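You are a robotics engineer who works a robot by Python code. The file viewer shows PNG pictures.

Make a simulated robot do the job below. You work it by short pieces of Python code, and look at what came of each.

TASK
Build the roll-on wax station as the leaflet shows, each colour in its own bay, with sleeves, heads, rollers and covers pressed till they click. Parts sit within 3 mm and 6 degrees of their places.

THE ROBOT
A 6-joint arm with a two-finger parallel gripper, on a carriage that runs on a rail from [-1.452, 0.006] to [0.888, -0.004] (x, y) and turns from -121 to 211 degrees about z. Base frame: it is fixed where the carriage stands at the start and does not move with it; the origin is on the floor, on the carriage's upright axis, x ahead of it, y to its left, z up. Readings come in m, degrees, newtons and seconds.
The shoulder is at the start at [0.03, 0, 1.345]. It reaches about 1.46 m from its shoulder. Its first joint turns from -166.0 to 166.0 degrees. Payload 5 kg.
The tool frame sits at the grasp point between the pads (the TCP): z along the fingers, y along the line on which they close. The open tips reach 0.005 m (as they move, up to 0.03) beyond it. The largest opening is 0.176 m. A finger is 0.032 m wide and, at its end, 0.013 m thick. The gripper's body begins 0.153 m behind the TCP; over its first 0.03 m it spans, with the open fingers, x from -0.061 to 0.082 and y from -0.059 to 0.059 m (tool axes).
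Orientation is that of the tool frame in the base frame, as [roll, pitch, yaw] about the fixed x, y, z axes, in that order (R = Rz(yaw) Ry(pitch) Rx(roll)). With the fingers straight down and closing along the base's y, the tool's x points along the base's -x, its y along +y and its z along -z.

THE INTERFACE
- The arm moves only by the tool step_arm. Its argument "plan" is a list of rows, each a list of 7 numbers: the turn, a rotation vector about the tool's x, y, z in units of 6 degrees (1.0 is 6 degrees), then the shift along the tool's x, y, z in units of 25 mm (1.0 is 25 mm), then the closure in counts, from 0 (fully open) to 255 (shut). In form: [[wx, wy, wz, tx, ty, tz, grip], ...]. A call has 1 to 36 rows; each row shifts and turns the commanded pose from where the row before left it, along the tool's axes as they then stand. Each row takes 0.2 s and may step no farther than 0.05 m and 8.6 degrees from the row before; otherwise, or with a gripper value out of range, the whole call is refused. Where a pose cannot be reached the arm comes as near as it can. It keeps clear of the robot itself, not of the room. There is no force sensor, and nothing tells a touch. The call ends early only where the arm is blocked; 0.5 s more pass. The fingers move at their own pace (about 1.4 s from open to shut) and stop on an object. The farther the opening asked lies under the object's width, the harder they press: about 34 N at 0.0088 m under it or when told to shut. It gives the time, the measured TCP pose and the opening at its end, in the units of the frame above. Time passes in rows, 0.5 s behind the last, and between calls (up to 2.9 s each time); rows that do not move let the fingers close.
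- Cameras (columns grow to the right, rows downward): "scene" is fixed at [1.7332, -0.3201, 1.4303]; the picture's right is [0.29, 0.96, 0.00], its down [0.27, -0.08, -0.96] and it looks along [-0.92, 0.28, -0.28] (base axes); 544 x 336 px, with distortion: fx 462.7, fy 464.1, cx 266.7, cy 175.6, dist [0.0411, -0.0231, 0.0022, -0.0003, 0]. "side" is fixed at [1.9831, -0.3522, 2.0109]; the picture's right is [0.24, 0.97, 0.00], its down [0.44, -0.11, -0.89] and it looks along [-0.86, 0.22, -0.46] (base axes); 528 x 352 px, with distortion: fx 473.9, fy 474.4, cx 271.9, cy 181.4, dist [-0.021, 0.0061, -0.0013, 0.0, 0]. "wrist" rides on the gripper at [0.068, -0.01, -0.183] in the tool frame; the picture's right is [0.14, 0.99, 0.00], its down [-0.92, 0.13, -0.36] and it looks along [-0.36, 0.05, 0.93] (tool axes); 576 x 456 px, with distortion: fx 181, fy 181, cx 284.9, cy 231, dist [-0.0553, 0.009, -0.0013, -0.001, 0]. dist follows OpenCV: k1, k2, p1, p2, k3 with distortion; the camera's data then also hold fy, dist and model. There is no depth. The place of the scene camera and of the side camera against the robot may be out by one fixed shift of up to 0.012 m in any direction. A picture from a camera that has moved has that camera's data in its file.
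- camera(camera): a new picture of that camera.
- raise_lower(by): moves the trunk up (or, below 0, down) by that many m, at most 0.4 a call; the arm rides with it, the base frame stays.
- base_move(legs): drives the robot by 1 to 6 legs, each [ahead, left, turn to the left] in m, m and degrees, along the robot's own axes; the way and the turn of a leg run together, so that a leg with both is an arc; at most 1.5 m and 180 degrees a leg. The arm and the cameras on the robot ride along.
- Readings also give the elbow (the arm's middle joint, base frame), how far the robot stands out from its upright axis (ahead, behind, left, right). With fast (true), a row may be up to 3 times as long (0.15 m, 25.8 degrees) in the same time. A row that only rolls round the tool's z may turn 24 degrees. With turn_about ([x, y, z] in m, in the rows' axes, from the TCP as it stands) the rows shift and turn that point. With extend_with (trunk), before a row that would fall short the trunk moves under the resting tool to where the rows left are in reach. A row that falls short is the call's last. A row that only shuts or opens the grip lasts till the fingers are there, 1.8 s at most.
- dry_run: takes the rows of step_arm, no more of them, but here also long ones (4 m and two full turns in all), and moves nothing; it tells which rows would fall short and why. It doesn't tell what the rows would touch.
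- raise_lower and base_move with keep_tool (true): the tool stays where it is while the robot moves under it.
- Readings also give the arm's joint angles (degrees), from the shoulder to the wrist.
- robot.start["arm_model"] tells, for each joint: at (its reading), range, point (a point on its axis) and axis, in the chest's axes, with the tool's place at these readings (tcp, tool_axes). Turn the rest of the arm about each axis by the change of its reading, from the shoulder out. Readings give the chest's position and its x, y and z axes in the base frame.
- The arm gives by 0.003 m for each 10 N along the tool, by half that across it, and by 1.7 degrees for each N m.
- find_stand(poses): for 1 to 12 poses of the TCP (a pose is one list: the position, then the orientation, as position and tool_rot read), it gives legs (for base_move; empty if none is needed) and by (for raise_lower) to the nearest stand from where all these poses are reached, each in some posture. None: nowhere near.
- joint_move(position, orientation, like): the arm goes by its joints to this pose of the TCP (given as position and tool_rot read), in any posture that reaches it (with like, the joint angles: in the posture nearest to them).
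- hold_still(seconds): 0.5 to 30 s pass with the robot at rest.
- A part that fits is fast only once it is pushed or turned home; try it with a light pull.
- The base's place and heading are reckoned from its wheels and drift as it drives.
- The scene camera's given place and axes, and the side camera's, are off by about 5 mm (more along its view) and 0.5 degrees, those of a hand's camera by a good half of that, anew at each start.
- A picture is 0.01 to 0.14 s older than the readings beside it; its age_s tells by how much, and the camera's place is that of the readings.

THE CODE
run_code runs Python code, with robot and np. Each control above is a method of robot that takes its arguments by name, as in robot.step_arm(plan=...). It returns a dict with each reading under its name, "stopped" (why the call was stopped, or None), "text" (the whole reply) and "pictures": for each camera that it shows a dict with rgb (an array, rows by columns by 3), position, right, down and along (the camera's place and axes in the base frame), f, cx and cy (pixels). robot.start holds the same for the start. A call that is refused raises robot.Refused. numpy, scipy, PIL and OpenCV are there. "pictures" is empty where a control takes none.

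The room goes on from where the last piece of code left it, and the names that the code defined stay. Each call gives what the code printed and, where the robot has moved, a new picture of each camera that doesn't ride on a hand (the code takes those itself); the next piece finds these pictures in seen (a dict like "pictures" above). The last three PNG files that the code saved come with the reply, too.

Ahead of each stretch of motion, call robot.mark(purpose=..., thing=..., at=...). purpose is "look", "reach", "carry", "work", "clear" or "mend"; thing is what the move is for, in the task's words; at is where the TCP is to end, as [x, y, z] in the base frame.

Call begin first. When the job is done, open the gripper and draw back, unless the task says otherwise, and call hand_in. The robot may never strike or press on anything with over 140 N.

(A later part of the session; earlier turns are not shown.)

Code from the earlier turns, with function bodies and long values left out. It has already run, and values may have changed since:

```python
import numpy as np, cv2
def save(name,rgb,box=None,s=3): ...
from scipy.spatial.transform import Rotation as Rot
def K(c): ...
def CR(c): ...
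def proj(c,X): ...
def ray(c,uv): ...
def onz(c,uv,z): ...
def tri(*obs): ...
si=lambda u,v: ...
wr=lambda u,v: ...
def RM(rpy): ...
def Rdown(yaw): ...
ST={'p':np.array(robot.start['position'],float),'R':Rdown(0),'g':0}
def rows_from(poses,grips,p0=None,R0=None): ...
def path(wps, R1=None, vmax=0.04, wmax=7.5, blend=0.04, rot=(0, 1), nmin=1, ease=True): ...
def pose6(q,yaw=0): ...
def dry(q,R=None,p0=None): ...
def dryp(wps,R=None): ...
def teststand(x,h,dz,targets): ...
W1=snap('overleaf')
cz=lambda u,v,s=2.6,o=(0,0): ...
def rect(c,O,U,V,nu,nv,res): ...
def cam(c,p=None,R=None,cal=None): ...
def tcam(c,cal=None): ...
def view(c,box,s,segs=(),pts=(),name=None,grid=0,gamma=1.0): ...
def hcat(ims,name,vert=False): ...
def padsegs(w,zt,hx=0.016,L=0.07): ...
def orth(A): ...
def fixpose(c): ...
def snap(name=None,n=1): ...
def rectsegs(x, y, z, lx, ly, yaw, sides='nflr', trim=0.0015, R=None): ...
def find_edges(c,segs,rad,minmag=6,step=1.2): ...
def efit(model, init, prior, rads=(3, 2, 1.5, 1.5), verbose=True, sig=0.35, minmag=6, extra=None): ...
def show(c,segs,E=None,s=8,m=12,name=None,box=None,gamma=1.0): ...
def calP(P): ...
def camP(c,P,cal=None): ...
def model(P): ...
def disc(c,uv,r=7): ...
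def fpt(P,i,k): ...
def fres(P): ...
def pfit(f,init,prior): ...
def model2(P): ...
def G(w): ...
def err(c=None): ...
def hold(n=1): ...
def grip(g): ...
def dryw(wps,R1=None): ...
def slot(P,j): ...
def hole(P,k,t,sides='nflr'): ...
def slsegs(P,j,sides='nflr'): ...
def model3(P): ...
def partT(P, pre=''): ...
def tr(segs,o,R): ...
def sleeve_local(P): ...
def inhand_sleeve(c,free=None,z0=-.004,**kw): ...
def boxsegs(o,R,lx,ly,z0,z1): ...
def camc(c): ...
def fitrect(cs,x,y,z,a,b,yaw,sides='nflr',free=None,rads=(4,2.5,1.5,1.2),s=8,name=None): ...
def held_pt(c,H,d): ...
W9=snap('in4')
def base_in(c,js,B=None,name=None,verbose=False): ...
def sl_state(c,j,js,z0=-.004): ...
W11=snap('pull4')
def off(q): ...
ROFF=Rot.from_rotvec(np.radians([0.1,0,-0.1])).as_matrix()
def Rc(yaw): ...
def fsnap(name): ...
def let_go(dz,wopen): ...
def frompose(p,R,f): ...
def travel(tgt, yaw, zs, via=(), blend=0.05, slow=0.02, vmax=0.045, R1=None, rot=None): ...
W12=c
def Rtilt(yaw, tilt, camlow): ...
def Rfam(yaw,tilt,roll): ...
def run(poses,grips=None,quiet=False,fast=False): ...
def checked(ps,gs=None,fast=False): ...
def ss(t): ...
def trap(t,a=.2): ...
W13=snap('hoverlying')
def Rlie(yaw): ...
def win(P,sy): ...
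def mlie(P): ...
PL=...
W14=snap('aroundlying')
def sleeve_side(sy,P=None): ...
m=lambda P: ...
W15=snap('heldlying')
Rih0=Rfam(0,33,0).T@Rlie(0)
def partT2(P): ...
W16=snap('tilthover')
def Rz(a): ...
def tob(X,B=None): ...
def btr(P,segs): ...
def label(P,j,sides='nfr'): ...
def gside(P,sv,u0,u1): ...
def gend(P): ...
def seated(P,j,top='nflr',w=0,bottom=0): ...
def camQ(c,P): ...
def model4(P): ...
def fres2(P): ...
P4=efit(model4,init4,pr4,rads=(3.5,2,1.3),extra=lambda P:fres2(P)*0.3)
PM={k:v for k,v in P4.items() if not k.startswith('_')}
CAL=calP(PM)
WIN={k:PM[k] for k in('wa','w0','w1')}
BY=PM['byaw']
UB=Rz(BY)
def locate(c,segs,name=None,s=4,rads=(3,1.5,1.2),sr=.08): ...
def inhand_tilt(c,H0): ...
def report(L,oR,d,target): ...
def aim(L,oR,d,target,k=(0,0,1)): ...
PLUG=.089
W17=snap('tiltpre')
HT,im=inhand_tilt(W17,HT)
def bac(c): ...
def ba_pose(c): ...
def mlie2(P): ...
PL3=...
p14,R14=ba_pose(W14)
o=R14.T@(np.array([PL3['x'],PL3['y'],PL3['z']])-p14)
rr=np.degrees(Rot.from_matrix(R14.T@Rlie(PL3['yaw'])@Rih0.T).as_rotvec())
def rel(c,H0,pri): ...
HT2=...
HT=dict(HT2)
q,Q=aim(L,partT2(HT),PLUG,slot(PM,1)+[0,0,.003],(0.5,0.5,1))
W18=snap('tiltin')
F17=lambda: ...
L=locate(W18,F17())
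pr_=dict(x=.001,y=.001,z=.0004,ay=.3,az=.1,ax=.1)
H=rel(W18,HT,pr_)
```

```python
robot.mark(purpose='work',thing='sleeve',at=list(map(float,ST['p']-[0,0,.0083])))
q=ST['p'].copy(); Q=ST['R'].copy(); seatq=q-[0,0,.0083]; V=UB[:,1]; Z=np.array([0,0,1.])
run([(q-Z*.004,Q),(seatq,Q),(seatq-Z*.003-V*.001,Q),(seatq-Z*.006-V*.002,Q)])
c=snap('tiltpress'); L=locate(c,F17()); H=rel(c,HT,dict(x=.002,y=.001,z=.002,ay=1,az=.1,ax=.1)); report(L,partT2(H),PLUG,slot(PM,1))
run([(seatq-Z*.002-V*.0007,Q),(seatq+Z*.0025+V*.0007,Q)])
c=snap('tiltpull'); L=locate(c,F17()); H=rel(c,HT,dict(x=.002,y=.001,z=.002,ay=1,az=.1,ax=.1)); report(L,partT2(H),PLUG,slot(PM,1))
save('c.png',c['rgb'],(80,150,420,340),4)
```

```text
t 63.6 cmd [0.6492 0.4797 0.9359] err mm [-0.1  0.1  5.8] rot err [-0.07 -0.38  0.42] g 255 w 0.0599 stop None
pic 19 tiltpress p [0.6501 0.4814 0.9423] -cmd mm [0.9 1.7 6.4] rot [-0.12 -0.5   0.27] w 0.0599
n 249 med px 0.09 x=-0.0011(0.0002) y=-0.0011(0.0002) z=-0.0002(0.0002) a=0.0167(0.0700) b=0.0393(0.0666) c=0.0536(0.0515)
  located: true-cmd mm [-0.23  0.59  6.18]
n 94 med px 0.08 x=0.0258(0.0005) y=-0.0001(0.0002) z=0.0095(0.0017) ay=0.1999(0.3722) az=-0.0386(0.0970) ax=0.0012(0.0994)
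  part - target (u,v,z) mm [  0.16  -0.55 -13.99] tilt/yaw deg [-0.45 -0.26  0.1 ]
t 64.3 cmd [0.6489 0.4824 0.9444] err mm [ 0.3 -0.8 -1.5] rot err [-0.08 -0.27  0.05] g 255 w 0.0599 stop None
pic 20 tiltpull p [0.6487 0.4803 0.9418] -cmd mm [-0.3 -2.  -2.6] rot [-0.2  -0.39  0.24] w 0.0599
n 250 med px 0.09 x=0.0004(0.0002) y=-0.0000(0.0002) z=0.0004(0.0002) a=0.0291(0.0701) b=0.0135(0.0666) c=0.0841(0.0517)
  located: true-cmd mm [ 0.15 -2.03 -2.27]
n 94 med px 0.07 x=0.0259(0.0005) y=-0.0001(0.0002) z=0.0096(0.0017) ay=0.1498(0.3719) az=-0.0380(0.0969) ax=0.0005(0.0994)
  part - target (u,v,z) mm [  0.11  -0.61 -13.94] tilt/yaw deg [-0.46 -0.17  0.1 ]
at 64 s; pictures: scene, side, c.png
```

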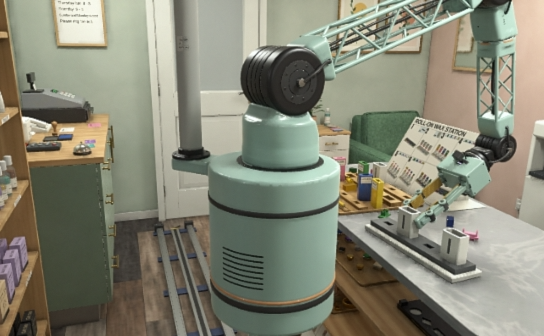

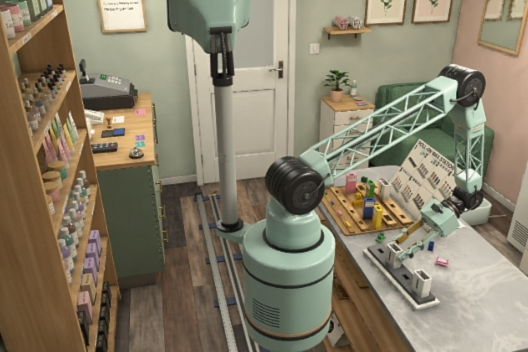

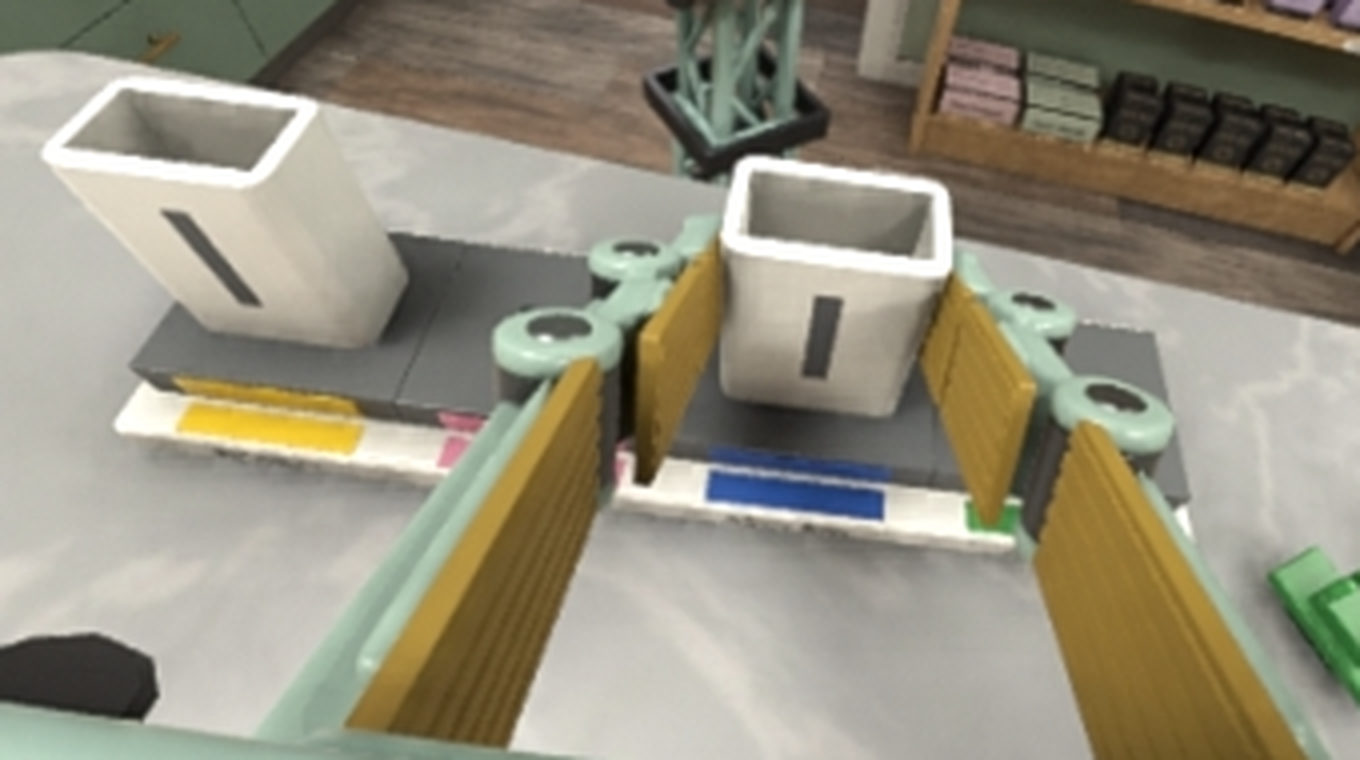

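```python
robot.mark(purpose='clear',thing='sleeve',at=[0.645,0.50,1.03])
run([(seatq-V*.001,Q),(seatq-V*.001,Q)],[255,G(.082)])
tB=np.array([PM['Bx'],PM['By'],PM['siz']-.004]); hov=tB+[0,0,.052]; hov=hov-off(hov)
p0=ST['p'].copy(); R0=ST['R'].copy(); N=22; ps=[]
for i in range(1,N+1):
    t=i/N; p=p0+(hov-p0)*trap((t-.17)/.80,.3); p[2]=p0[2]+0.10*ss(t/.25)+(hov[2]-p0[2]-0.10)*ss((t-.72)/.28)
    f=trap((t-.1)/.7); dR=Rot.from_matrix(R0@(ROFF@Rfam(BY,57,180)).T).as_rotvec()*(1-f)
    ps.append((p,Rot.from_rotvec(dR).as_matrix()@ROFF@Rfam(BY+(PM['yaw']-BY)*f,57*(1-trap((t-.1)/.55)),180+90*f)))
for p,R in ps[::2]:
    bd=np.array([p+R@[a,b,c_] for a in(-.061,.085) for b in(-.065,.065) for c_ in(-.153,-.33)])
    print(np.round(p,3),'body xmin',round(bd[:,0].min(),3),'ymax',round(bd[:,1].max(),3),'zmin',round(bd[:,2].min(),3))
print(np.round(np.abs(np.array(rows_from(ps,[0]*N))).max(0),2))
robot.mark(purpose='reach',thing='sleeve',at=list(map(float,tB)))
r=checked(ps,[ST['g']]*7+[G(.053)]*(N-7),fast=True); print(r['joint angles'])
c=fsnap('hoverB'); save('a.png',c['rgb'],(0,0,576,370),2.6); WB=c
```

```text
t 65.2 cmd [0.6491 0.4807 0.9419] err mm [-0.7  1.4  0.8] rot err [-0.08 -0.27  0.05] g 136.0 w 0.0819 stop None
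[0.649 0.481 0.951] body xmin 0.553 ymax 0.796 zmin 0.982
[0.649 0.481 0.999] body xmin 0.554 ymax 0.794 zmin 1.032
[0.643 0.483 1.04 ] body xmin 0.548 ymax 0.769 zmin 1.09
[0.607 0.497 1.042] body xmin 0.502 ymax 0.753 zmin 1.118
[0.538 0.522 1.042] body xmin 0.429 ymax 0.736 zmin 1.146
[0.453 0.554 1.042] body xmin 0.344 ymax 0.711 zmin 1.173
[0.369 0.585 1.042] body xmin 0.265 ymax 0.681 zmin 1.192
[0.284 0.617 1.042] body xmin 0.191 ymax 0.69 zmin 1.195
[0.203 0.647 1.038] body xmin 0.118 ymax 0.712 zmin 1.19
[0.149 0.667 1.018] body xmin 0.064 ymax 0.732 zmin 1.171
[0.128 0.675 0.998] body xmin 0.042 ymax 0.74 zmin 1.151
[0.83 0.95 1.3  1.59 1.71 0.58 0.  ]
t 70.1 cmd [0.1273 0.6753 0.9952] err mm [-0.1 -0.7  0.5] rot err [-0.   -0.1   0.13] g 178.0 w 0.0524 stop None
[0.3, 58.0, 0.0, 80.3, -0.2, 41.7, 135.0]
pic 21 hoverB p [0.1252 0.6759 0.9945] -cmd mm [-2.1  0.6 -0.7] rot [-0.17 -0.    0.1 ] w 0.0524
at 70 s; pictures: scene, side, a.png
```

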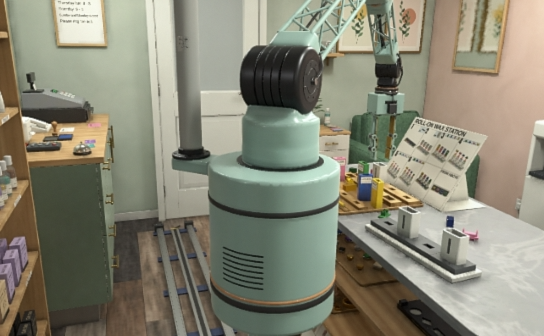

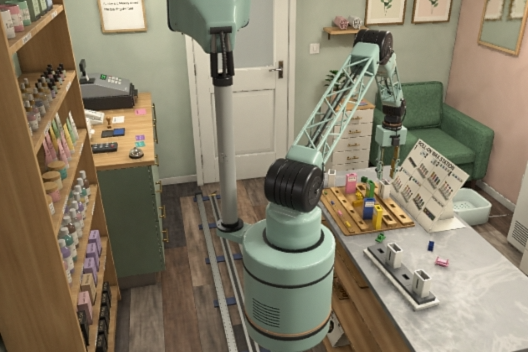

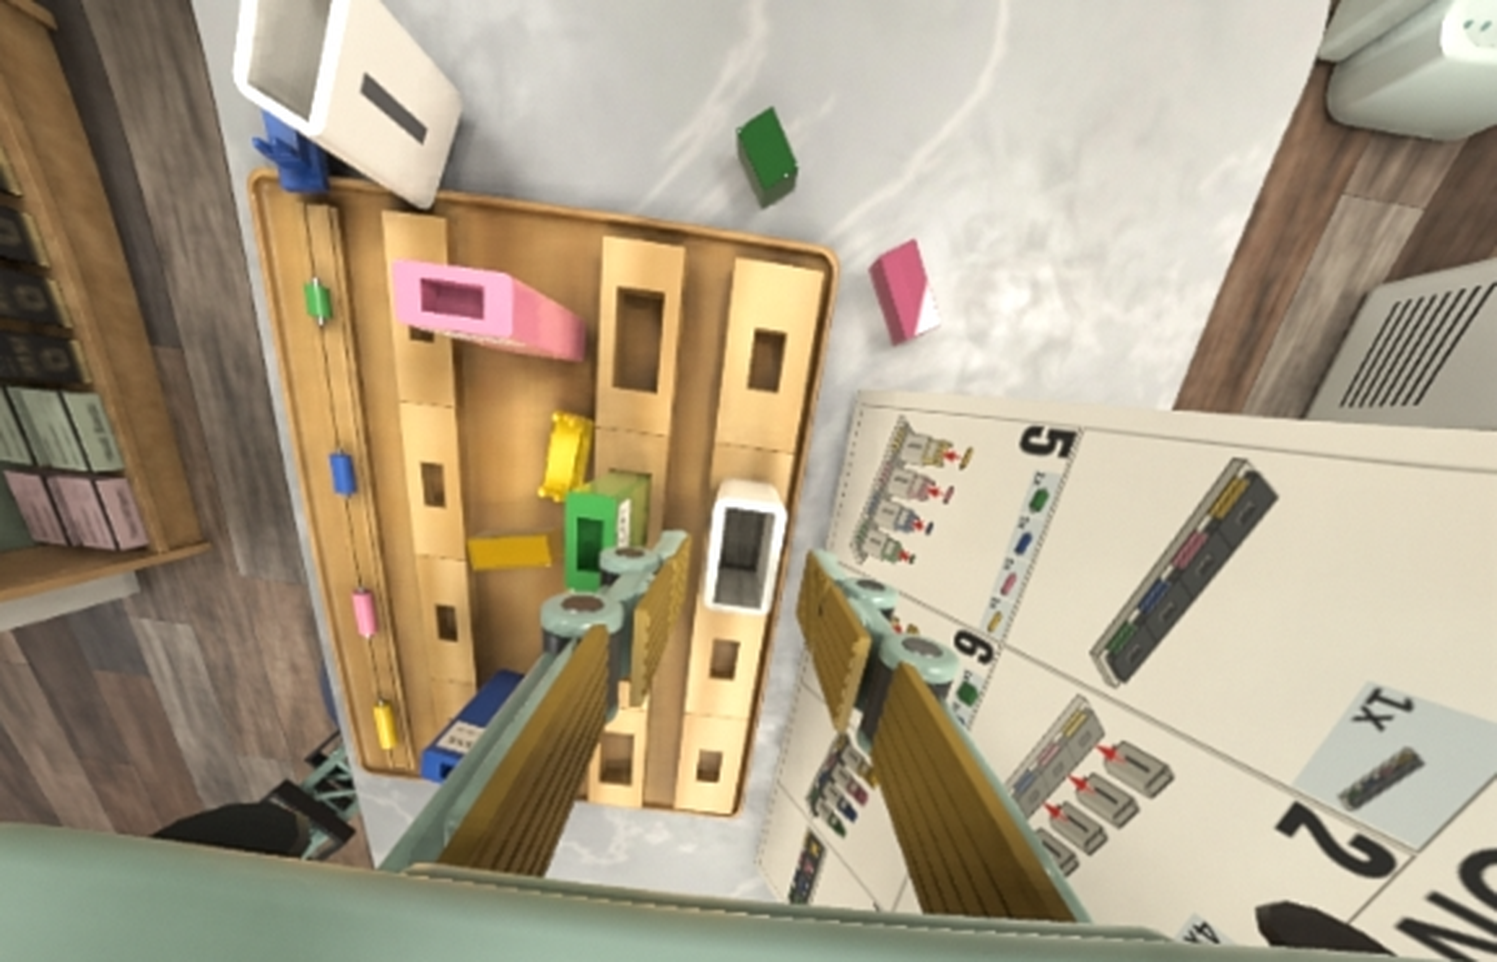

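```python
def hop(tgt,R1,zc,zf0,zf1,vh=0.040,vup=0.03,vdn=0.02,wmax=8.0,bulge=None):
    # rise to zc (sideways motion starts above zf0), cross, sink (sideways motion has ended one row before zf1)
    p0=ST['p'].copy(); R0=ST['R'].copy(); tgt=np.array(tgt,float); rv=Rot.from_matrix(R0.T@R1).as_rotvec(); ang=np.degrees(np.linalg.norm(rv))
    zc=max(zc,p0[2],tgt[2]); du,dd=zc-p0[2],zc-tgt[2]; L=np.linalg.norm((tgt-p0)[:2])
    nu=max(du/vup/.7,2); nh=max(L/vh/.72,ang/wmax/.72,3); nd=max(dd/vdn/.7,2); tt=np.linspace(0,1,201)
    th=nu*tt[np.argmax(p0[2]+du*trap(tt,.3)>=min(zf0,zc-1e-6))] if zf0>p0[2] else 0
    tz=nd*tt[np.argmax(zc-dd*trap(tt,.3)<=zf1)] if zf1>tgt[2] else nd+1
    td=max(th+nh+1-tz,nu,th+nh*.55); T=max(td+nd,th+nh); N=int(np.ceil(T)); ps=[]
    for i in range(1,N+1):
        t=i*T/N; f=float(trap((t-th)/nh,.28)); p=p0+(tgt-p0)*f
        if bulge is not None: p=p+np.array([*bulge,0])*4*f*(1-f)
        p[2]=p0[2]+du*trap(t/nu,.3)-dd*trap((t-td)/nd,.3)
        ps.append((p,R0@Rot.from_rotvec(rv*f).as_matrix()))
    return ps
def isfast(ps):
    r=np.array(rows_from(ps,[0]*len(ps))); return bool(np.linalg.norm(r[:,:3],axis=1).max()>1.42 or np.linalg.norm(r[:,3:6],axis=1).max()>1.99)
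def go(ps,gs=None): return checked(ps,gs,fast=isfast(ps))
def down(tgt,R1=None,v=0.015):
    # straight down; any sideways correction is made in the first rows
    p0=ST['p'].copy(); R0=ST['R'].copy(); R1=R0 if R1 is None else R1; rv=Rot.from_matrix(R0.T@R1).as_rotvec(); tgt=np.array(tgt,float)
    n=max(int(np.ceil(abs(tgt[2]-p0[2])/v/.75)),2); ps=[]
    for i in range(1,n+1):
        f=min(1,i/max(1,n*.35)); p=p0+(tgt-p0)*f; p[2]=p0[2]+(tgt[2]-p0[2])*trap(i/n,.25); ps.append((p,R0@Rot.from_rotvec(rv*f).as_matrix()))
    return ps
def sleeve_in(c,z0=-.004):
    c.setdefault('_f',np.asarray(c['rgb']).astype(np.float32))
    sg=rectsegs(0,0,0,.0505,.0244,0)+rectsegs(0,0,-.075,.060,.036,0,'n',trim=.006)+rectsegs(0,0,-.063,.0505,.0244,0,'f',trim=.003)
    m=lambda P:[(tcam(c),tr(sg,*partT(P)))]
    P=efit(m,dict(x=0,y=0,z=z0,ax=0,ay=0,az=0),dict(x=.003,y=.002,z=.002,ax=.1,ay=.15,az=.3)); return P,show(*m(P)[0],P['_E'][0],s=8)
L=locate(WB,hole(PM,'sh1','sh')+hole(PM,'ch1','ch')+hole(PM,'hh2','hh')+hole(PM,'sh3','sh')+hole(PM,'B','si'))
robot.mark(purpose='reach',thing='sleeve',at=list(map(float,tB)))
go(down(tB-err(L),Rc(PM['yaw']))); grip(255)
c=snap('heldB'); HB,im=sleeve_in(c); im.save('a.png')
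```

```text
n 288 med px 0.11 x=0.0009(0.0002) y=0.0001(0.0001) z=0.0006(0.0003) a=0.0325(0.0602) b=0.0271(0.0684) c=-0.0298(0.0450)
  located: true-cmd mm [-1.27  0.67 -0.11]
t 71.4 cmd [0.1268 0.6746 0.9422] err mm [-1.1 -0.8 -1.7] rot err [-0.   -0.1   0.13] g 178.0 w 0.0524 stop None
t 72.3 cmd [0.1268 0.6746 0.9422] err mm [-1.  -0.9 -1.2] rot err [-0.   -0.1   0.13] g 255 w 0.0363 stop None
pic 22 heldB p [0.1251 0.6753 0.9418] -cmd mm [-1.7  0.7 -0.4] rot [-0.24  0.09  0.06] w 0.0363
n 117 med px 0.14 x=-0.0005(0.0002) y=-0.0000(0.0001) z=-0.0053(0.0006) ax=-0.0010(0.0999) ay=-0.1103(0.1158) az=0.0104(0.2347)
at 72 s; pictures: scene, side, a.png
```

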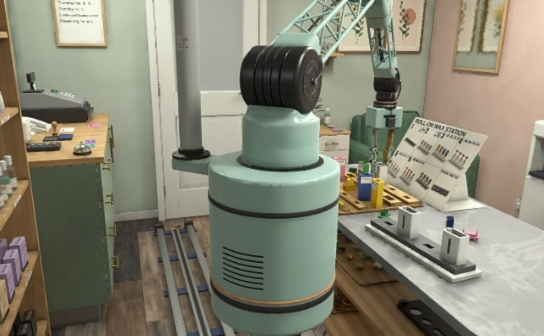

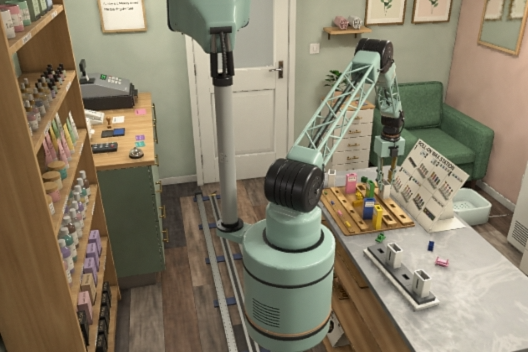

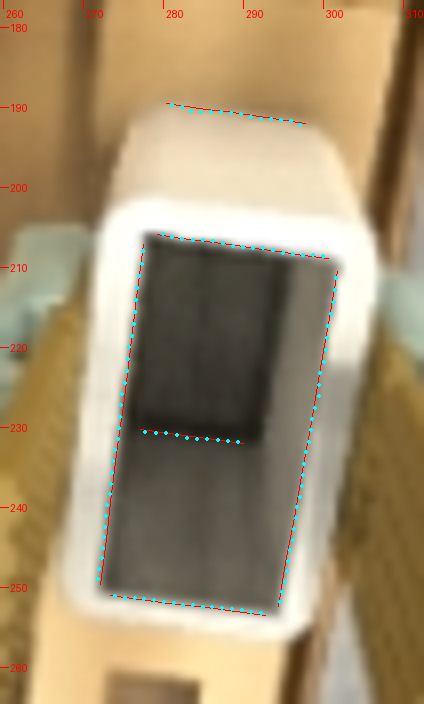

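```python
l7=label(PM,1)+label(PM,2)+gside(PM,-1,.05,.2)+gside(PM,1,.05,.2)+slsegs(PM,1)+slsegs(PM,2)
for c in (W9,W11):
    L=locate(c,l7); H,_=sleeve_in(c); report(L,partT(H),PLUG,slot(PM,3))
oh,Rh=partT(HB); pre=slot(PM,2)+[0,0,.006]-Rdown(BY)@(oh+Rh@[0,0,-PLUG]); pre=pre-off(pre)
ps=hop(pre,Rc(BY),1.075,0.985,1.05,bulge=(0.0,0.02)); print(len(ps)); print(np.array([p for p,_ in ps]))
robot.mark(purpose='carry',thing='sleeve',at=list(map(float,pre-[0,0,.02])))
r=go(ps); print(r['joint angles'],r['trunk travel left (down, up)'])
c=fsnap('preB'); save('a.png',c['rgb'],(0,0,576,370),2.6); WP=c
```

```text
n 251 med px 0.12 x=0.0009(0.0002) y=-0.0005(0.0002) z=-0.0001(0.0004) a=-0.0040(0.0779) b=-0.0122(0.0757) c=0.0257(0.0550)
  located: true-cmd mm [-0.74  2.49  0.43]
n 117 med px 0.19 x=-0.0023(0.0002) y=0.0000(0.0001) z=-0.0024(0.0007) ax=-0.0019(0.0999) ay=-0.1173(0.1178) az=0.0108(0.2394)
  part - target (u,v,z) mm [-0.56  0.33 -7.17] tilt/yaw deg [ 0.25  0.09 -0.27]
n 252 med px 0.11 x=0.0003(0.0002) y=-0.0015(0.0002) z=0.0001(0.0004) a=-0.0182(0.0779) b=-0.0061(0.0759) c=-0.0306(0.0550)
  located: true-cmd mm [-1.03  2.53 -3.16]
n 117 med px 0.24 x=-0.0022(0.0003) y=0.0001(0.0001) z=-0.0032(0.0007) ax=-0.0028(0.0999) ay=-0.1823(0.1226) az=0.0078(0.2406)
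  part - target (u,v,z) mm [ -0.79   0.56 -11.38] tilt/yaw deg [ 0.3  -0.   -0.14]
31
[[0.1268 0.6746 0.9499]
 [0.1268 0.6746 0.9732]
 [0.1278 0.6744 1.003 ]
 [0.1342 0.673  1.0328]
 [0.1465 0.6704 1.0603]
 [0.1648 0.6663 1.0739]
 [0.189  0.6607 1.075 ]
 [0.2191 0.6533 1.075 ]
 [0.255  0.6441 1.075 ]
 [0.2926 0.6338 1.075 ]
 [0.3302 0.623  1.075 ]
 [0.3677 0.6115 1.075 ]
 [0.4053 0.5994 1.075 ]
 [0.4429 0.5867 1.075 ]
 [0.4805 0.5735 1.075 ]
 [0.5181 0.5596 1.075 ]
 [0.5556 0.5451 1.075 ]
 [0.5932 0.53   1.075 ]
 [0.6305 0.5144 1.075 ]
 [0.6634 0.5002 1.075 ]
 [0.6904 0.4882 1.075 ]
 [0.7114 0.4786 1.075 ]
 [0.7265 0.4716 1.075 ]
 [0.7357 0.4673 1.0745]
 [0.7389 0.4658 1.067 ]
 [0.7389 0.4658 1.0505]
 [0.7389 0.4658 1.0307]
 [0.7389 0.4658 1.0108]
 [0.7389 0.4658 0.9912]
 [0.7389 0.4658 0.9776]
 [0.7389 0.4658 0.9731]]
t 78.9 cmd [0.7389 0.4658 0.9731] err mm [-0.6  1.1  0.3] rot err [ 0.01 -0.09  0.04] g 255 w 0.0363 stop None
[40.4, 44.4, 0.0, 145.8, 0.3, -10.5, 88.0] [-0.312, 0.038]
pic 23 preB p [0.7375 0.4679 0.9718] -cmd mm [-1.4  2.1 -1.3] rot [0.12 0.02 0.01] w 0.0363
at 79 s; pictures: scene, side, a.png
```

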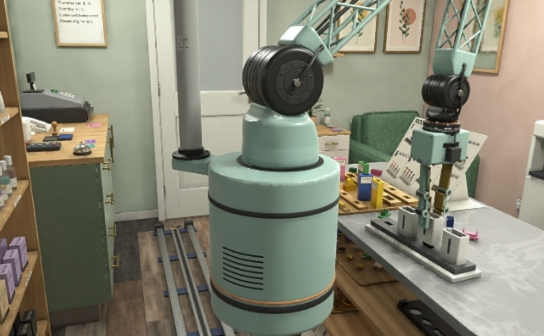

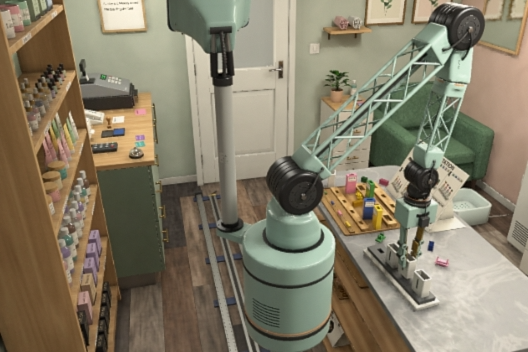

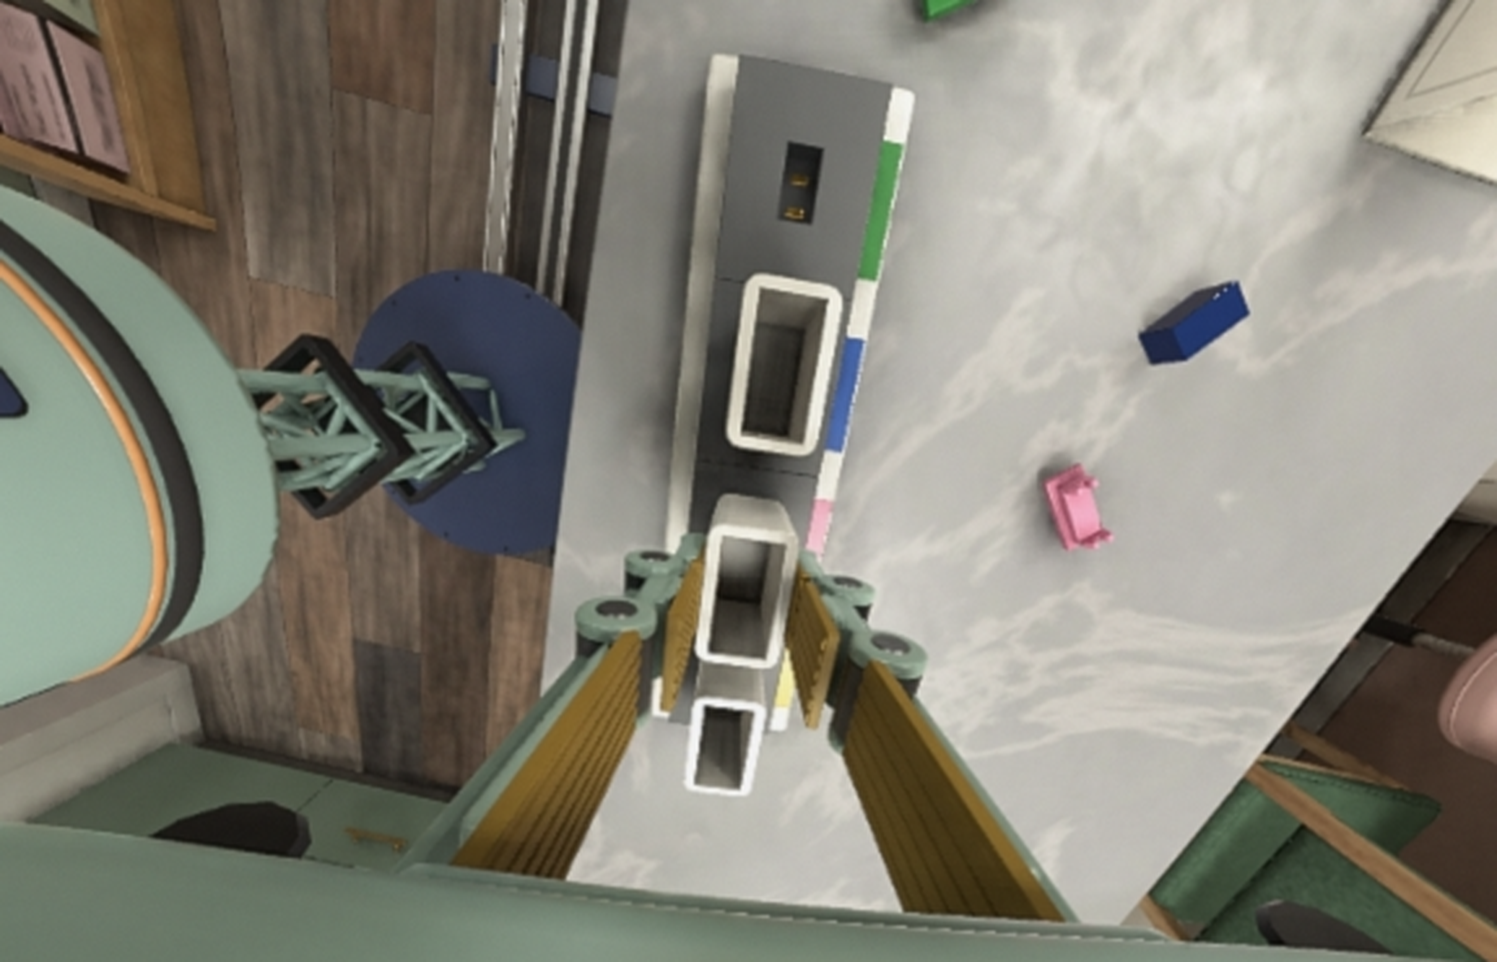

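```python
def bfeat(j):
    s=gside(PM,-1,max(-.04,.088*(j-2)),.088*j)+gside(PM,1,max(-.04,.088*(j-2)),.088*j)
    for k in range(max(0,j-2),j): s+=label(PM,k)
    return s
L=locate(WP,bfeat(2)+slsegs(PM,0)+label(PM,2,'n'),'a.png')
def seat_fit(L,j,sides='nflr'):
    cc=cam(L); m=lambda P:[(cc,btr(PM,rectsegs(.088*j+P['u'],P['v'],P['h'],P['a'],P['b'],P['yaw'],sides)))]
    return efit(m,dict(u=0,v=0,h=.075,a=.0505,b=.0244,yaw=0),dict(u=.002,v=.002,h=.0002,a=.001,b=.001,yaw=1))
seat_fit(L,1); seat_fit(L,3)
def sleeve_in(c,z0=-.002,a=.0512,b=.0249):
    c.setdefault('_f',np.asarray(c['rgb']).astype(np.float32))
    sg=rectsegs(0,0,0,a,b,0)+rectsegs(0,0,-.075,.060,.036,0,'n',trim=.006)+rectsegs(0,0,-.063,a,b,0,'f',trim=.003)
    m=lambda P:[(tcam(c),tr(sg,*partT(P)))]
    P=efit(m,dict(x=0,y=0,z=z0,ax=0,ay=0,az=0),dict(x=.003,y=.002,z=.002,ax=.1,ay=.15,az=.3)); return P,show(*m(P)[0],P['_E'][0],s=8)
L11=locate(W11,l7); H,_=sleeve_in(W11); report(L11,partT(H),PLUG,slot(PM,3))
HB,im=sleeve_in(WP); im.save('b.png'); report(L,partT(HB),PLUG,slot(PM,2))
```

```text
n 203 med px 0.12 x=0.0005(0.0002) y=-0.0021(0.0002) z=0.0006(0.0004) a=-0.0175(0.0778) b=-0.0163(0.0763) c=0.1174(0.0546)
  located: true-cmd mm [-0.92  0.   -0.64]
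n 96 med px 0.09 u=0.0001(0.0001) v=0.0001(0.0001) h=0.0750(0.0002) a=0.0512(0.0002) b=0.0251(0.0002) yaw=0.0624(0.2909)
n 75 med px 0.1 u=0.0007(0.0003) v=-0.0003(0.0001) h=0.0750(0.0002) a=0.0507(0.0004) b=0.0248(0.0002) yaw=-0.2855(0.4369)
n 252 med px 0.11 x=0.0003(0.0002) y=-0.0015(0.0002) z=0.0001(0.0004) a=-0.0182(0.0779) b=-0.0061(0.0759) c=-0.0306(0.0550)
  located: true-cmd mm [-1.03  2.53 -3.16]
n 117 med px 0.15 x=-0.0031(0.0002) y=0.0002(0.0001) z=-0.0009(0.0007) ax=-0.0018(0.0999) ay=-0.0748(0.1159) az=-0.0091(0.2323)
  part - target (u,v,z) mm [ -0.13   0.71 -13.69] tilt/yaw deg [ 0.3   0.11 -0.12]
n 119 med px 0.13 x=-0.0010(0.0002) y=0.0001(0.0001) z=-0.0036(0.0006) ax=-0.0017(0.0999) ay=0.0414(0.1146) az=0.0145(0.2294)
  part - target (u,v,z) mm [-0.51 -1.41  3.36] tilt/yaw deg [0.21 0.02 0.01]
at 79 s; pictures: a.png, b.png
```

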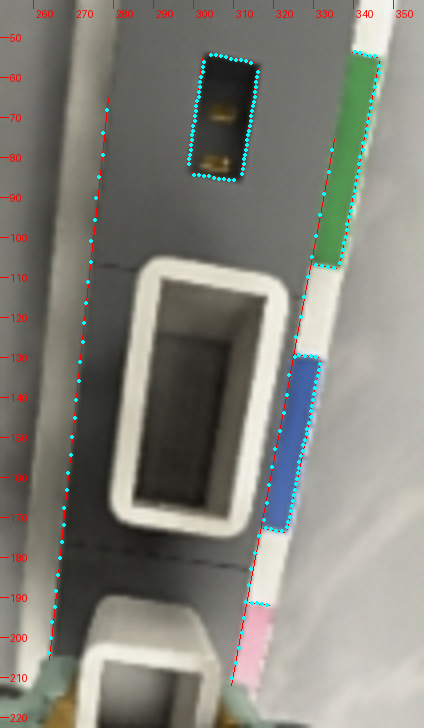

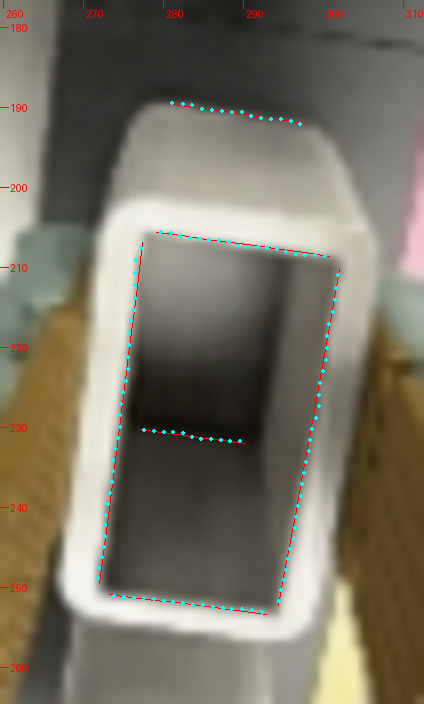

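```python
PM['sia'],PM['sib']=.0512,.0250
def enter(L,oR,d,target,depth,above=.0025,k=(0,0,1)):
    q,Q=aim(L,oR,d,target+Z*above,k); n=int(np.ceil((above+depth)/.0032))
    run([(q,Q),(q-Z*.0003,Q)]+[(q-Z*(above+depth)*i/n,Q) for i in range(1,n+1)])
enter(L,partT(HB),PLUG,slot(PM,2)+V*.0002,.006)
c=snap('inB'); FB=bfeat(2)+slsegs(PM,0)+label(PM,2,'n')+seated(PM,1)
L=locate(c,FB); H,im=sleeve_in(c); report(L,partT(H),PLUG,slot(PM,2))
```

```text
part - target (u,v,z) mm [-0.51 -1.61  0.86] tilt/yaw deg [0.21 0.02 0.01]
t 80.3 cmd [0.7392 0.4674 0.9638] err mm [-0.   1.2  2.1] rot err [ 0.01 -0.09  0.04] g 255 w 0.0363 stop None
pic 24 inB p [0.7372 0.4689 0.9638] -cmd mm [-2.   1.5  0.1] rot [-0.06  0.07  0.01] w 0.0363
n 303 med px 0.12 x=0.0005(0.0001) y=-0.0011(0.0001) z=0.0004(0.0004) a=0.1249(0.0553) b=-0.0285(0.0574) c=0.0746(0.0504)
  located: true-cmd mm [-1.55  0.33  0.49]
n 119 med px 0.13 x=-0.0011(0.0002) y=0.0001(0.0001) z=-0.0032(0.0006) ax=-0.0023(0.0999) ay=0.0378(0.1148) az=0.0353(0.2277)
  part - target (u,v,z) mm [-0.53  0.57 -5.24] tilt/yaw deg [ 0.17  0.07 -0.06]
at 80 s; pictures: scene, side
```

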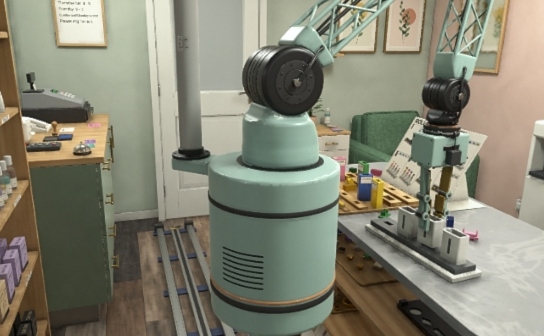

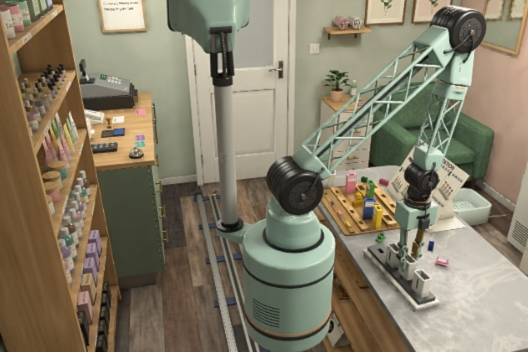

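```python
def press(togo,over=.009):
    q=ST['p'].copy(); Q=ST['R'].copy(); T=togo+over; n=int(np.ceil(T/.005))
    run([(q-Z*T*i/n,Q) for i in range(1,n+1)]); return q-Z*togo
def pull(seatq,up=.003):
    q=ST['p'].copy(); Q=ST['R'].copy(); e=seatq+Z*up
    run([(q+(e-q)*f,Q) for f in (.45,.8,1)])
robot.mark(purpose='work',thing='sleeve',at=list(map(float,ST['p']-Z*.0088)))
sq=press(.0088)
c=snap('pressB'); L=locate(c,FB); H,im=sleeve_in(c); report(L,partT(H),PLUG,slot(PM,2))
pull(sq)
c=snap('pullB'); L=locate(c,FB); H,im=sleeve_in(c); report(L,partT(H),PLUG,slot(PM,2))
print(onz(bac(W1),[cz(215,88),cz(243,105),cz(262,25),cz(228,0)],.9387), onz(camc(WB),[cz(246,72),cz(305,118)],.9387))
```

```text
t 81.2 cmd [0.7392 0.4674 0.946 ] err mm [-1.1  0.1  9.7] rot err [-0.1   0.    0.04] g 255 w 0.0363 stop None
pic 25 pressB p [0.738  0.4684 0.9559] -cmd mm [-1.2  1.   9.9] rot [-0.03  0.11 -0.01] w 0.0363
n 309 med px 0.12 x=0.0003(0.0001) y=-0.0011(0.0001) z=-0.0007(0.0003) a=0.0097(0.0534) b=-0.0294(0.0558) c=0.1339(0.0493)
  located: true-cmd mm [-0.9  -0.13  9.27]
n 119 med px 0.13 x=-0.0012(0.0002) y=0.0002(0.0001) z=-0.0032(0.0006) ax=-0.0018(0.0999) ay=0.0146(0.1153) az=0.0341(0.2262)
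  part - target (u,v,z) mm [  0.11   0.02 -14.26] tilt/yaw deg [ 0.09  0.09 -0.02]
t 82.3 cmd [0.7392 0.4674 0.958 ] err mm [-0.8  1.7  0.7] rot err [-0.09 -0.1   0.04] g 255 w 0.0363 stop None
pic 26 pullB p [0.7373 0.4688 0.9583] -cmd mm [-1.9  1.4  0.3] rot [-0.2   0.01  0.03] w 0.0363
n 309 med px 0.11 x=0.0011(0.0001) y=-0.0011(0.0001) z=-0.0013(0.0003) a=0.1218(0.0541) b=-0.0210(0.0559) c=0.0762(0.0492)
  located: true-cmd mm [-0.84  0.3  -0.97]
n 119 med px 0.13 x=-0.0010(0.0002) y=0.0002(0.0001) z=-0.0040(0.0006) ax=-0.0023(0.0999) ay=0.0102(0.1135) az=0.0310(0.2283)
  part - target (u,v,z) mm [  0.19   0.29 -11.72] tilt/yaw deg [ 0.02 -0.   -0.03]
[[-0.0408  0.452   0.9387]
 [-0.0341  0.4689  0.9387]
 [-0.077   0.492   0.9387]
 [-0.0858  0.4733  0.9387]] [[-0.0467  0.4529  0.9387]
 [-0.035   0.4737  0.9387]]
at 82 s; pictures: scene, side
```

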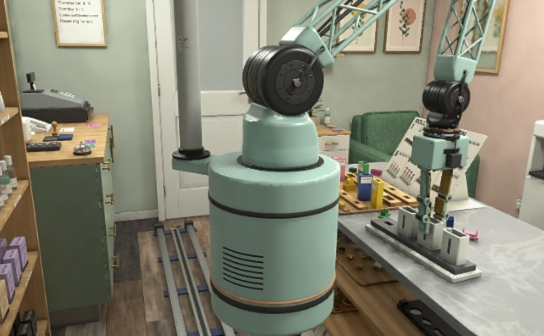

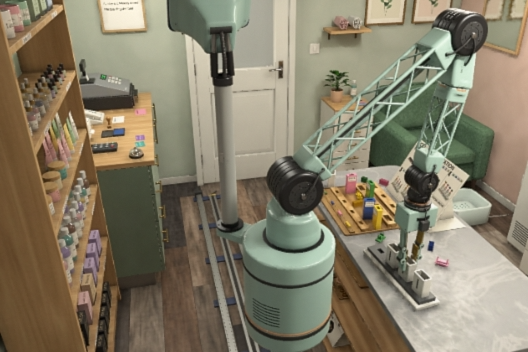

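```python
robot.mark(purpose='mend',thing='sleeve that did not click',at=list(map(float,sq+Z*.018)))
q=ST['p'].copy(); Q=ST['R'].copy()
run([(q+Z*.002,Q),(q+Z*.004,Q)])
c=snap('liftB'); L=locate(c,FB); H,im=sleeve_in(c); X,a=report(L,partT(H),PLUG,slot(PM,2))
if X[2]-PM['bz']>-.0095:
    run([(q+Z*d,Q) for d in (.009,.013,.016)])
    c=snap('clearB'); L=locate(c,FB); H,im=sleeve_in(c); X,a=report(L,partT(H),PLUG,slot(PM,2))
```

```text
t 82.9 cmd [0.7392 0.4674 0.962 ] err mm [0.4 1.9 0.4] rot err [ 0.01 -0.09  0.04] g 255 w 0.0363 stop None
pic 27 liftB p [0.7383 0.4689 0.9611] -cmd mm [-0.9  1.5 -0.8] rot [-0.04  0.17 -0.02] w 0.0363
n 305 med px 0.11 x=0.0002(0.0001) y=-0.0014(0.0001) z=0.0002(0.0004) a=0.1245(0.0549) b=-0.0506(0.0569) c=0.0702(0.0498)
  located: true-cmd mm [-0.69  0.09 -0.6 ]
n 119 med px 0.11 x=-0.0010(0.0002) y=0.0002(0.0001) z=-0.0041(0.0006) ax=-0.0023(0.0999) ay=0.0055(0.1136) az=0.0336(0.2275)
  part - target (u,v,z) mm [ 0.12  0.31 -7.27] tilt/yaw deg [ 0.19  0.11 -0.09]
t 84.0 cmd [0.7392 0.4674 0.974 ] err mm [-0.6  1.7  0.8] rot err [ 0.11 -0.08  0.04] g 255 w 0.0363 stop None
pic 28 clearB p [0.739  0.4696 0.9734] -cmd mm [-0.2  2.2 -0.5] rot [-0.05 -0.02  0.03] w 0.0363
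n 299 med px 0.14 x=-0.0006(0.0001) y=-0.0021(0.0001) z=0.0006(0.0004) a=0.1293(0.0569) b=0.0230(0.0591) c=0.0592(0.0515)
  located: true-cmd mm [-0.79  0.02  0.1 ]
n 119 med px 0.12 x=-0.0010(0.0002) y=0.0002(0.0001) z=-0.0040(0.0006) ax=-0.0021(0.0999) ay=0.0074(0.1136) az=0.0289(0.2277)
  part - target (u,v,z) mm [0.22 0.25 5.39] tilt/yaw deg [ 0.18 -0.01 -0.05]
at 84 s; pictures: scene, side
```

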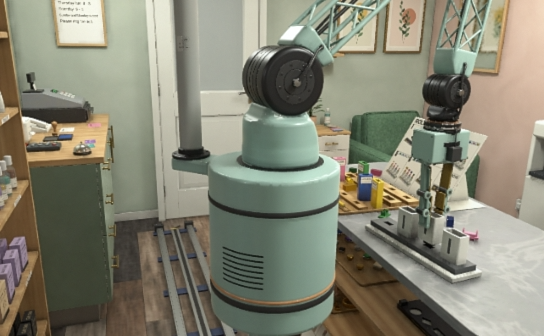

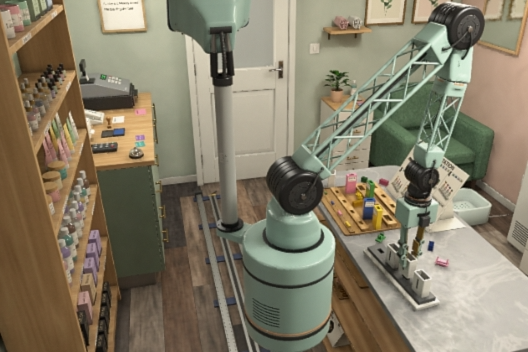

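```python
robot.mark(purpose='work',thing='sleeve',at=list(map(float,sq)))
q=ST['p'].copy(); run([(q-Z*d,Q) for d in (.003,.006,.009,.0115)])
c=snap('inB2'); L=locate(c,FB); H,im=sleeve_in(c); X,a=report(L,partT(H),PLUG,slot(PM,2))
assert X[2]-PM['bz']<-.004
sq=press(.014+(X[2]-PM['bz']),.012)
c=snap('pressB2'); L=locate(c,FB); H,im=sleeve_in(c); report(L,partT(H),PLUG,slot(PM,2))
pull(sq,.004)
c=snap('pullB2'); L=locate(c,FB); H,im=sleeve_in(c); report(L,partT(H),PLUG,slot(PM,2))
```

```text
t 85.1 cmd [0.7392 0.4674 0.9625] err mm [-0.1  0.8  1.4] rot err [-0.    0.01  0.04] g 255 w 0.0363 stop None
pic 29 inB2 p [0.7391 0.4691 0.9624] -cmd mm [-0.2  1.7 -0. ] rot [-0.1   0.06 -0.04] w 0.0363
n 304 med px 0.12 x=-0.0010(0.0001) y=-0.0016(0.0001) z=0.0000(0.0004) a=0.1221(0.0552) b=-0.0371(0.0567) c=0.0948(0.0501)
  located: true-cmd mm [-1.16  0.11  0.01]
n 119 med px 0.13 x=-0.0010(0.0002) y=0.0002(0.0001) z=-0.0040(0.0006) ax=-0.0023(0.0999) ay=0.0013(0.1138) az=0.0357(0.2277)
  part - target (u,v,z) mm [-0.17  0.29 -6.23] tilt/yaw deg [ 0.12  0.01 -0.09]
t 86.3 cmd [0.7392 0.4674 0.9427] err mm [-0.1  0.9 12.1] rot err [ 0.02 -0.19  0.04] g 255 w 0.0363 stop None
pic 30 pressB2 p [0.7382 0.4697 0.9537] -cmd mm [-1.   2.3 11. ] rot [ 0.03 -0.02  0.  ] w 0.0363
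n 311 med px 0.12 x=0.0001(0.0001) y=-0.0024(0.0001) z=0.0007(0.0003) a=0.0876(0.0534) b=0.0639(0.0550) c=0.1020(0.0486)
  located: true-cmd mm [-0.93 -0.16 11.69]
n 119 med px 0.13 x=-0.0011(0.0002) y=0.0003(0.0001) z=-0.0044(0.0006) ax=-0.0031(0.0999) ay=-0.0094(0.1139) az=0.0357(0.2291)
  part - target (u,v,z) mm [  0.12   0.24 -13.94] tilt/yaw deg [ 0.22  0.01 -0.04]
t 87.3 cmd [0.7392 0.4674 0.9587] err mm [-0.5  1.1  0.7] rot err [-0.1   0.    0.04] g 255 w 0.0363 stop None
pic 31 pullB2 p [0.7387 0.4686 0.9588] -cmd mm [-0.5  1.2  0.1] rot [ 0.17  0.1  -0.03] w 0.0363
n 309 med px 0.13 x=-0.0004(0.0001) y=-0.0008(0.0001) z=-0.0001(0.0003) a=-0.1392(0.0545) b=-0.0567(0.0567) c=0.1214(0.0488)
  located: true-cmd mm [-0.91  0.37  0.01]
n 119 med px 0.14 x=-0.0011(0.0002) y=0.0004(0.0001) z=-0.0047(0.0006) ax=-0.0022(0.0999) ay=0.0570(0.1141) az=0.0466(0.2269)
  part - target (u,v,z) mm [ 0.09  0.81 -9.28] tilt/yaw deg [ 0.14  0.09 -0.07]
at 87 s; pictures: scene, side
```

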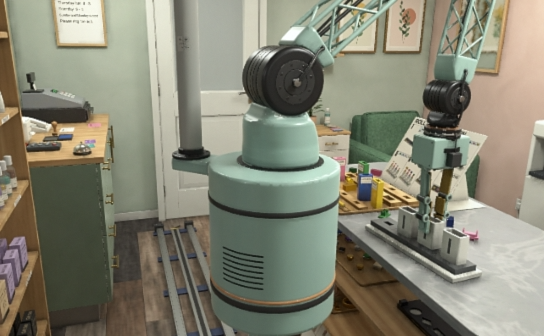

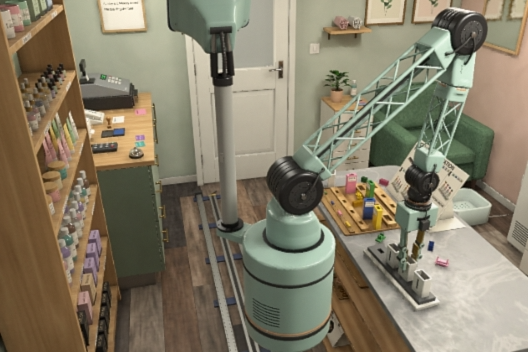

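```python
robot.mark(purpose='mend',thing='sleeve that did not click',at=list(map(float,sq+Z*.036)))
q=ST['p'].copy(); run([(q+Z*d,Q) for d in (.006,.016,.026,.032)]+[(q+Z*d,Q) for d in (.030,.022,.016,.014)])
c=snap('preB3'); L=locate(c,FB); H,im=sleeve_in(c); X,a=report(L,partT(H),PLUG,slot(PM,2))
sc=robot.camera(camera='scene')['pictures']['scene']; view(sc,(385,185,485,275),12,name='a.png',grid=10)
```

```text
t 89.3 cmd [0.7392 0.4674 0.9727] err mm [ 1.3 -0.1  0.9] rot err [ 0.01 -0.09  0.04] g 255 w 0.0363 stop None
pic 32 preB3 p [0.7404 0.4687 0.9725] -cmd mm [ 1.2  1.2 -0.1] rot [-0.06 -0.02 -0.04] w 0.0363
n 299 med px 0.12 x=-0.0017(0.0001) y=-0.0018(0.0001) z=0.0007(0.0004) a=0.0797(0.0561) b=0.0357(0.0588) c=0.0799(0.0511)
  located: true-cmd mm [-0.53 -0.55  0.55]
n 119 med px 0.14 x=-0.0012(0.0002) y=0.0003(0.0001) z=-0.0040(0.0006) ax=-0.0027(0.0999) ay=0.0636(0.1145) az=0.0292(0.2278)
  part - target (u,v,z) mm [ 0.44 -0.33  4.55] tilt/yaw deg [ 0.13  0.06 -0.1 ]
at 89 s; pictures: scene, side, a.png
```

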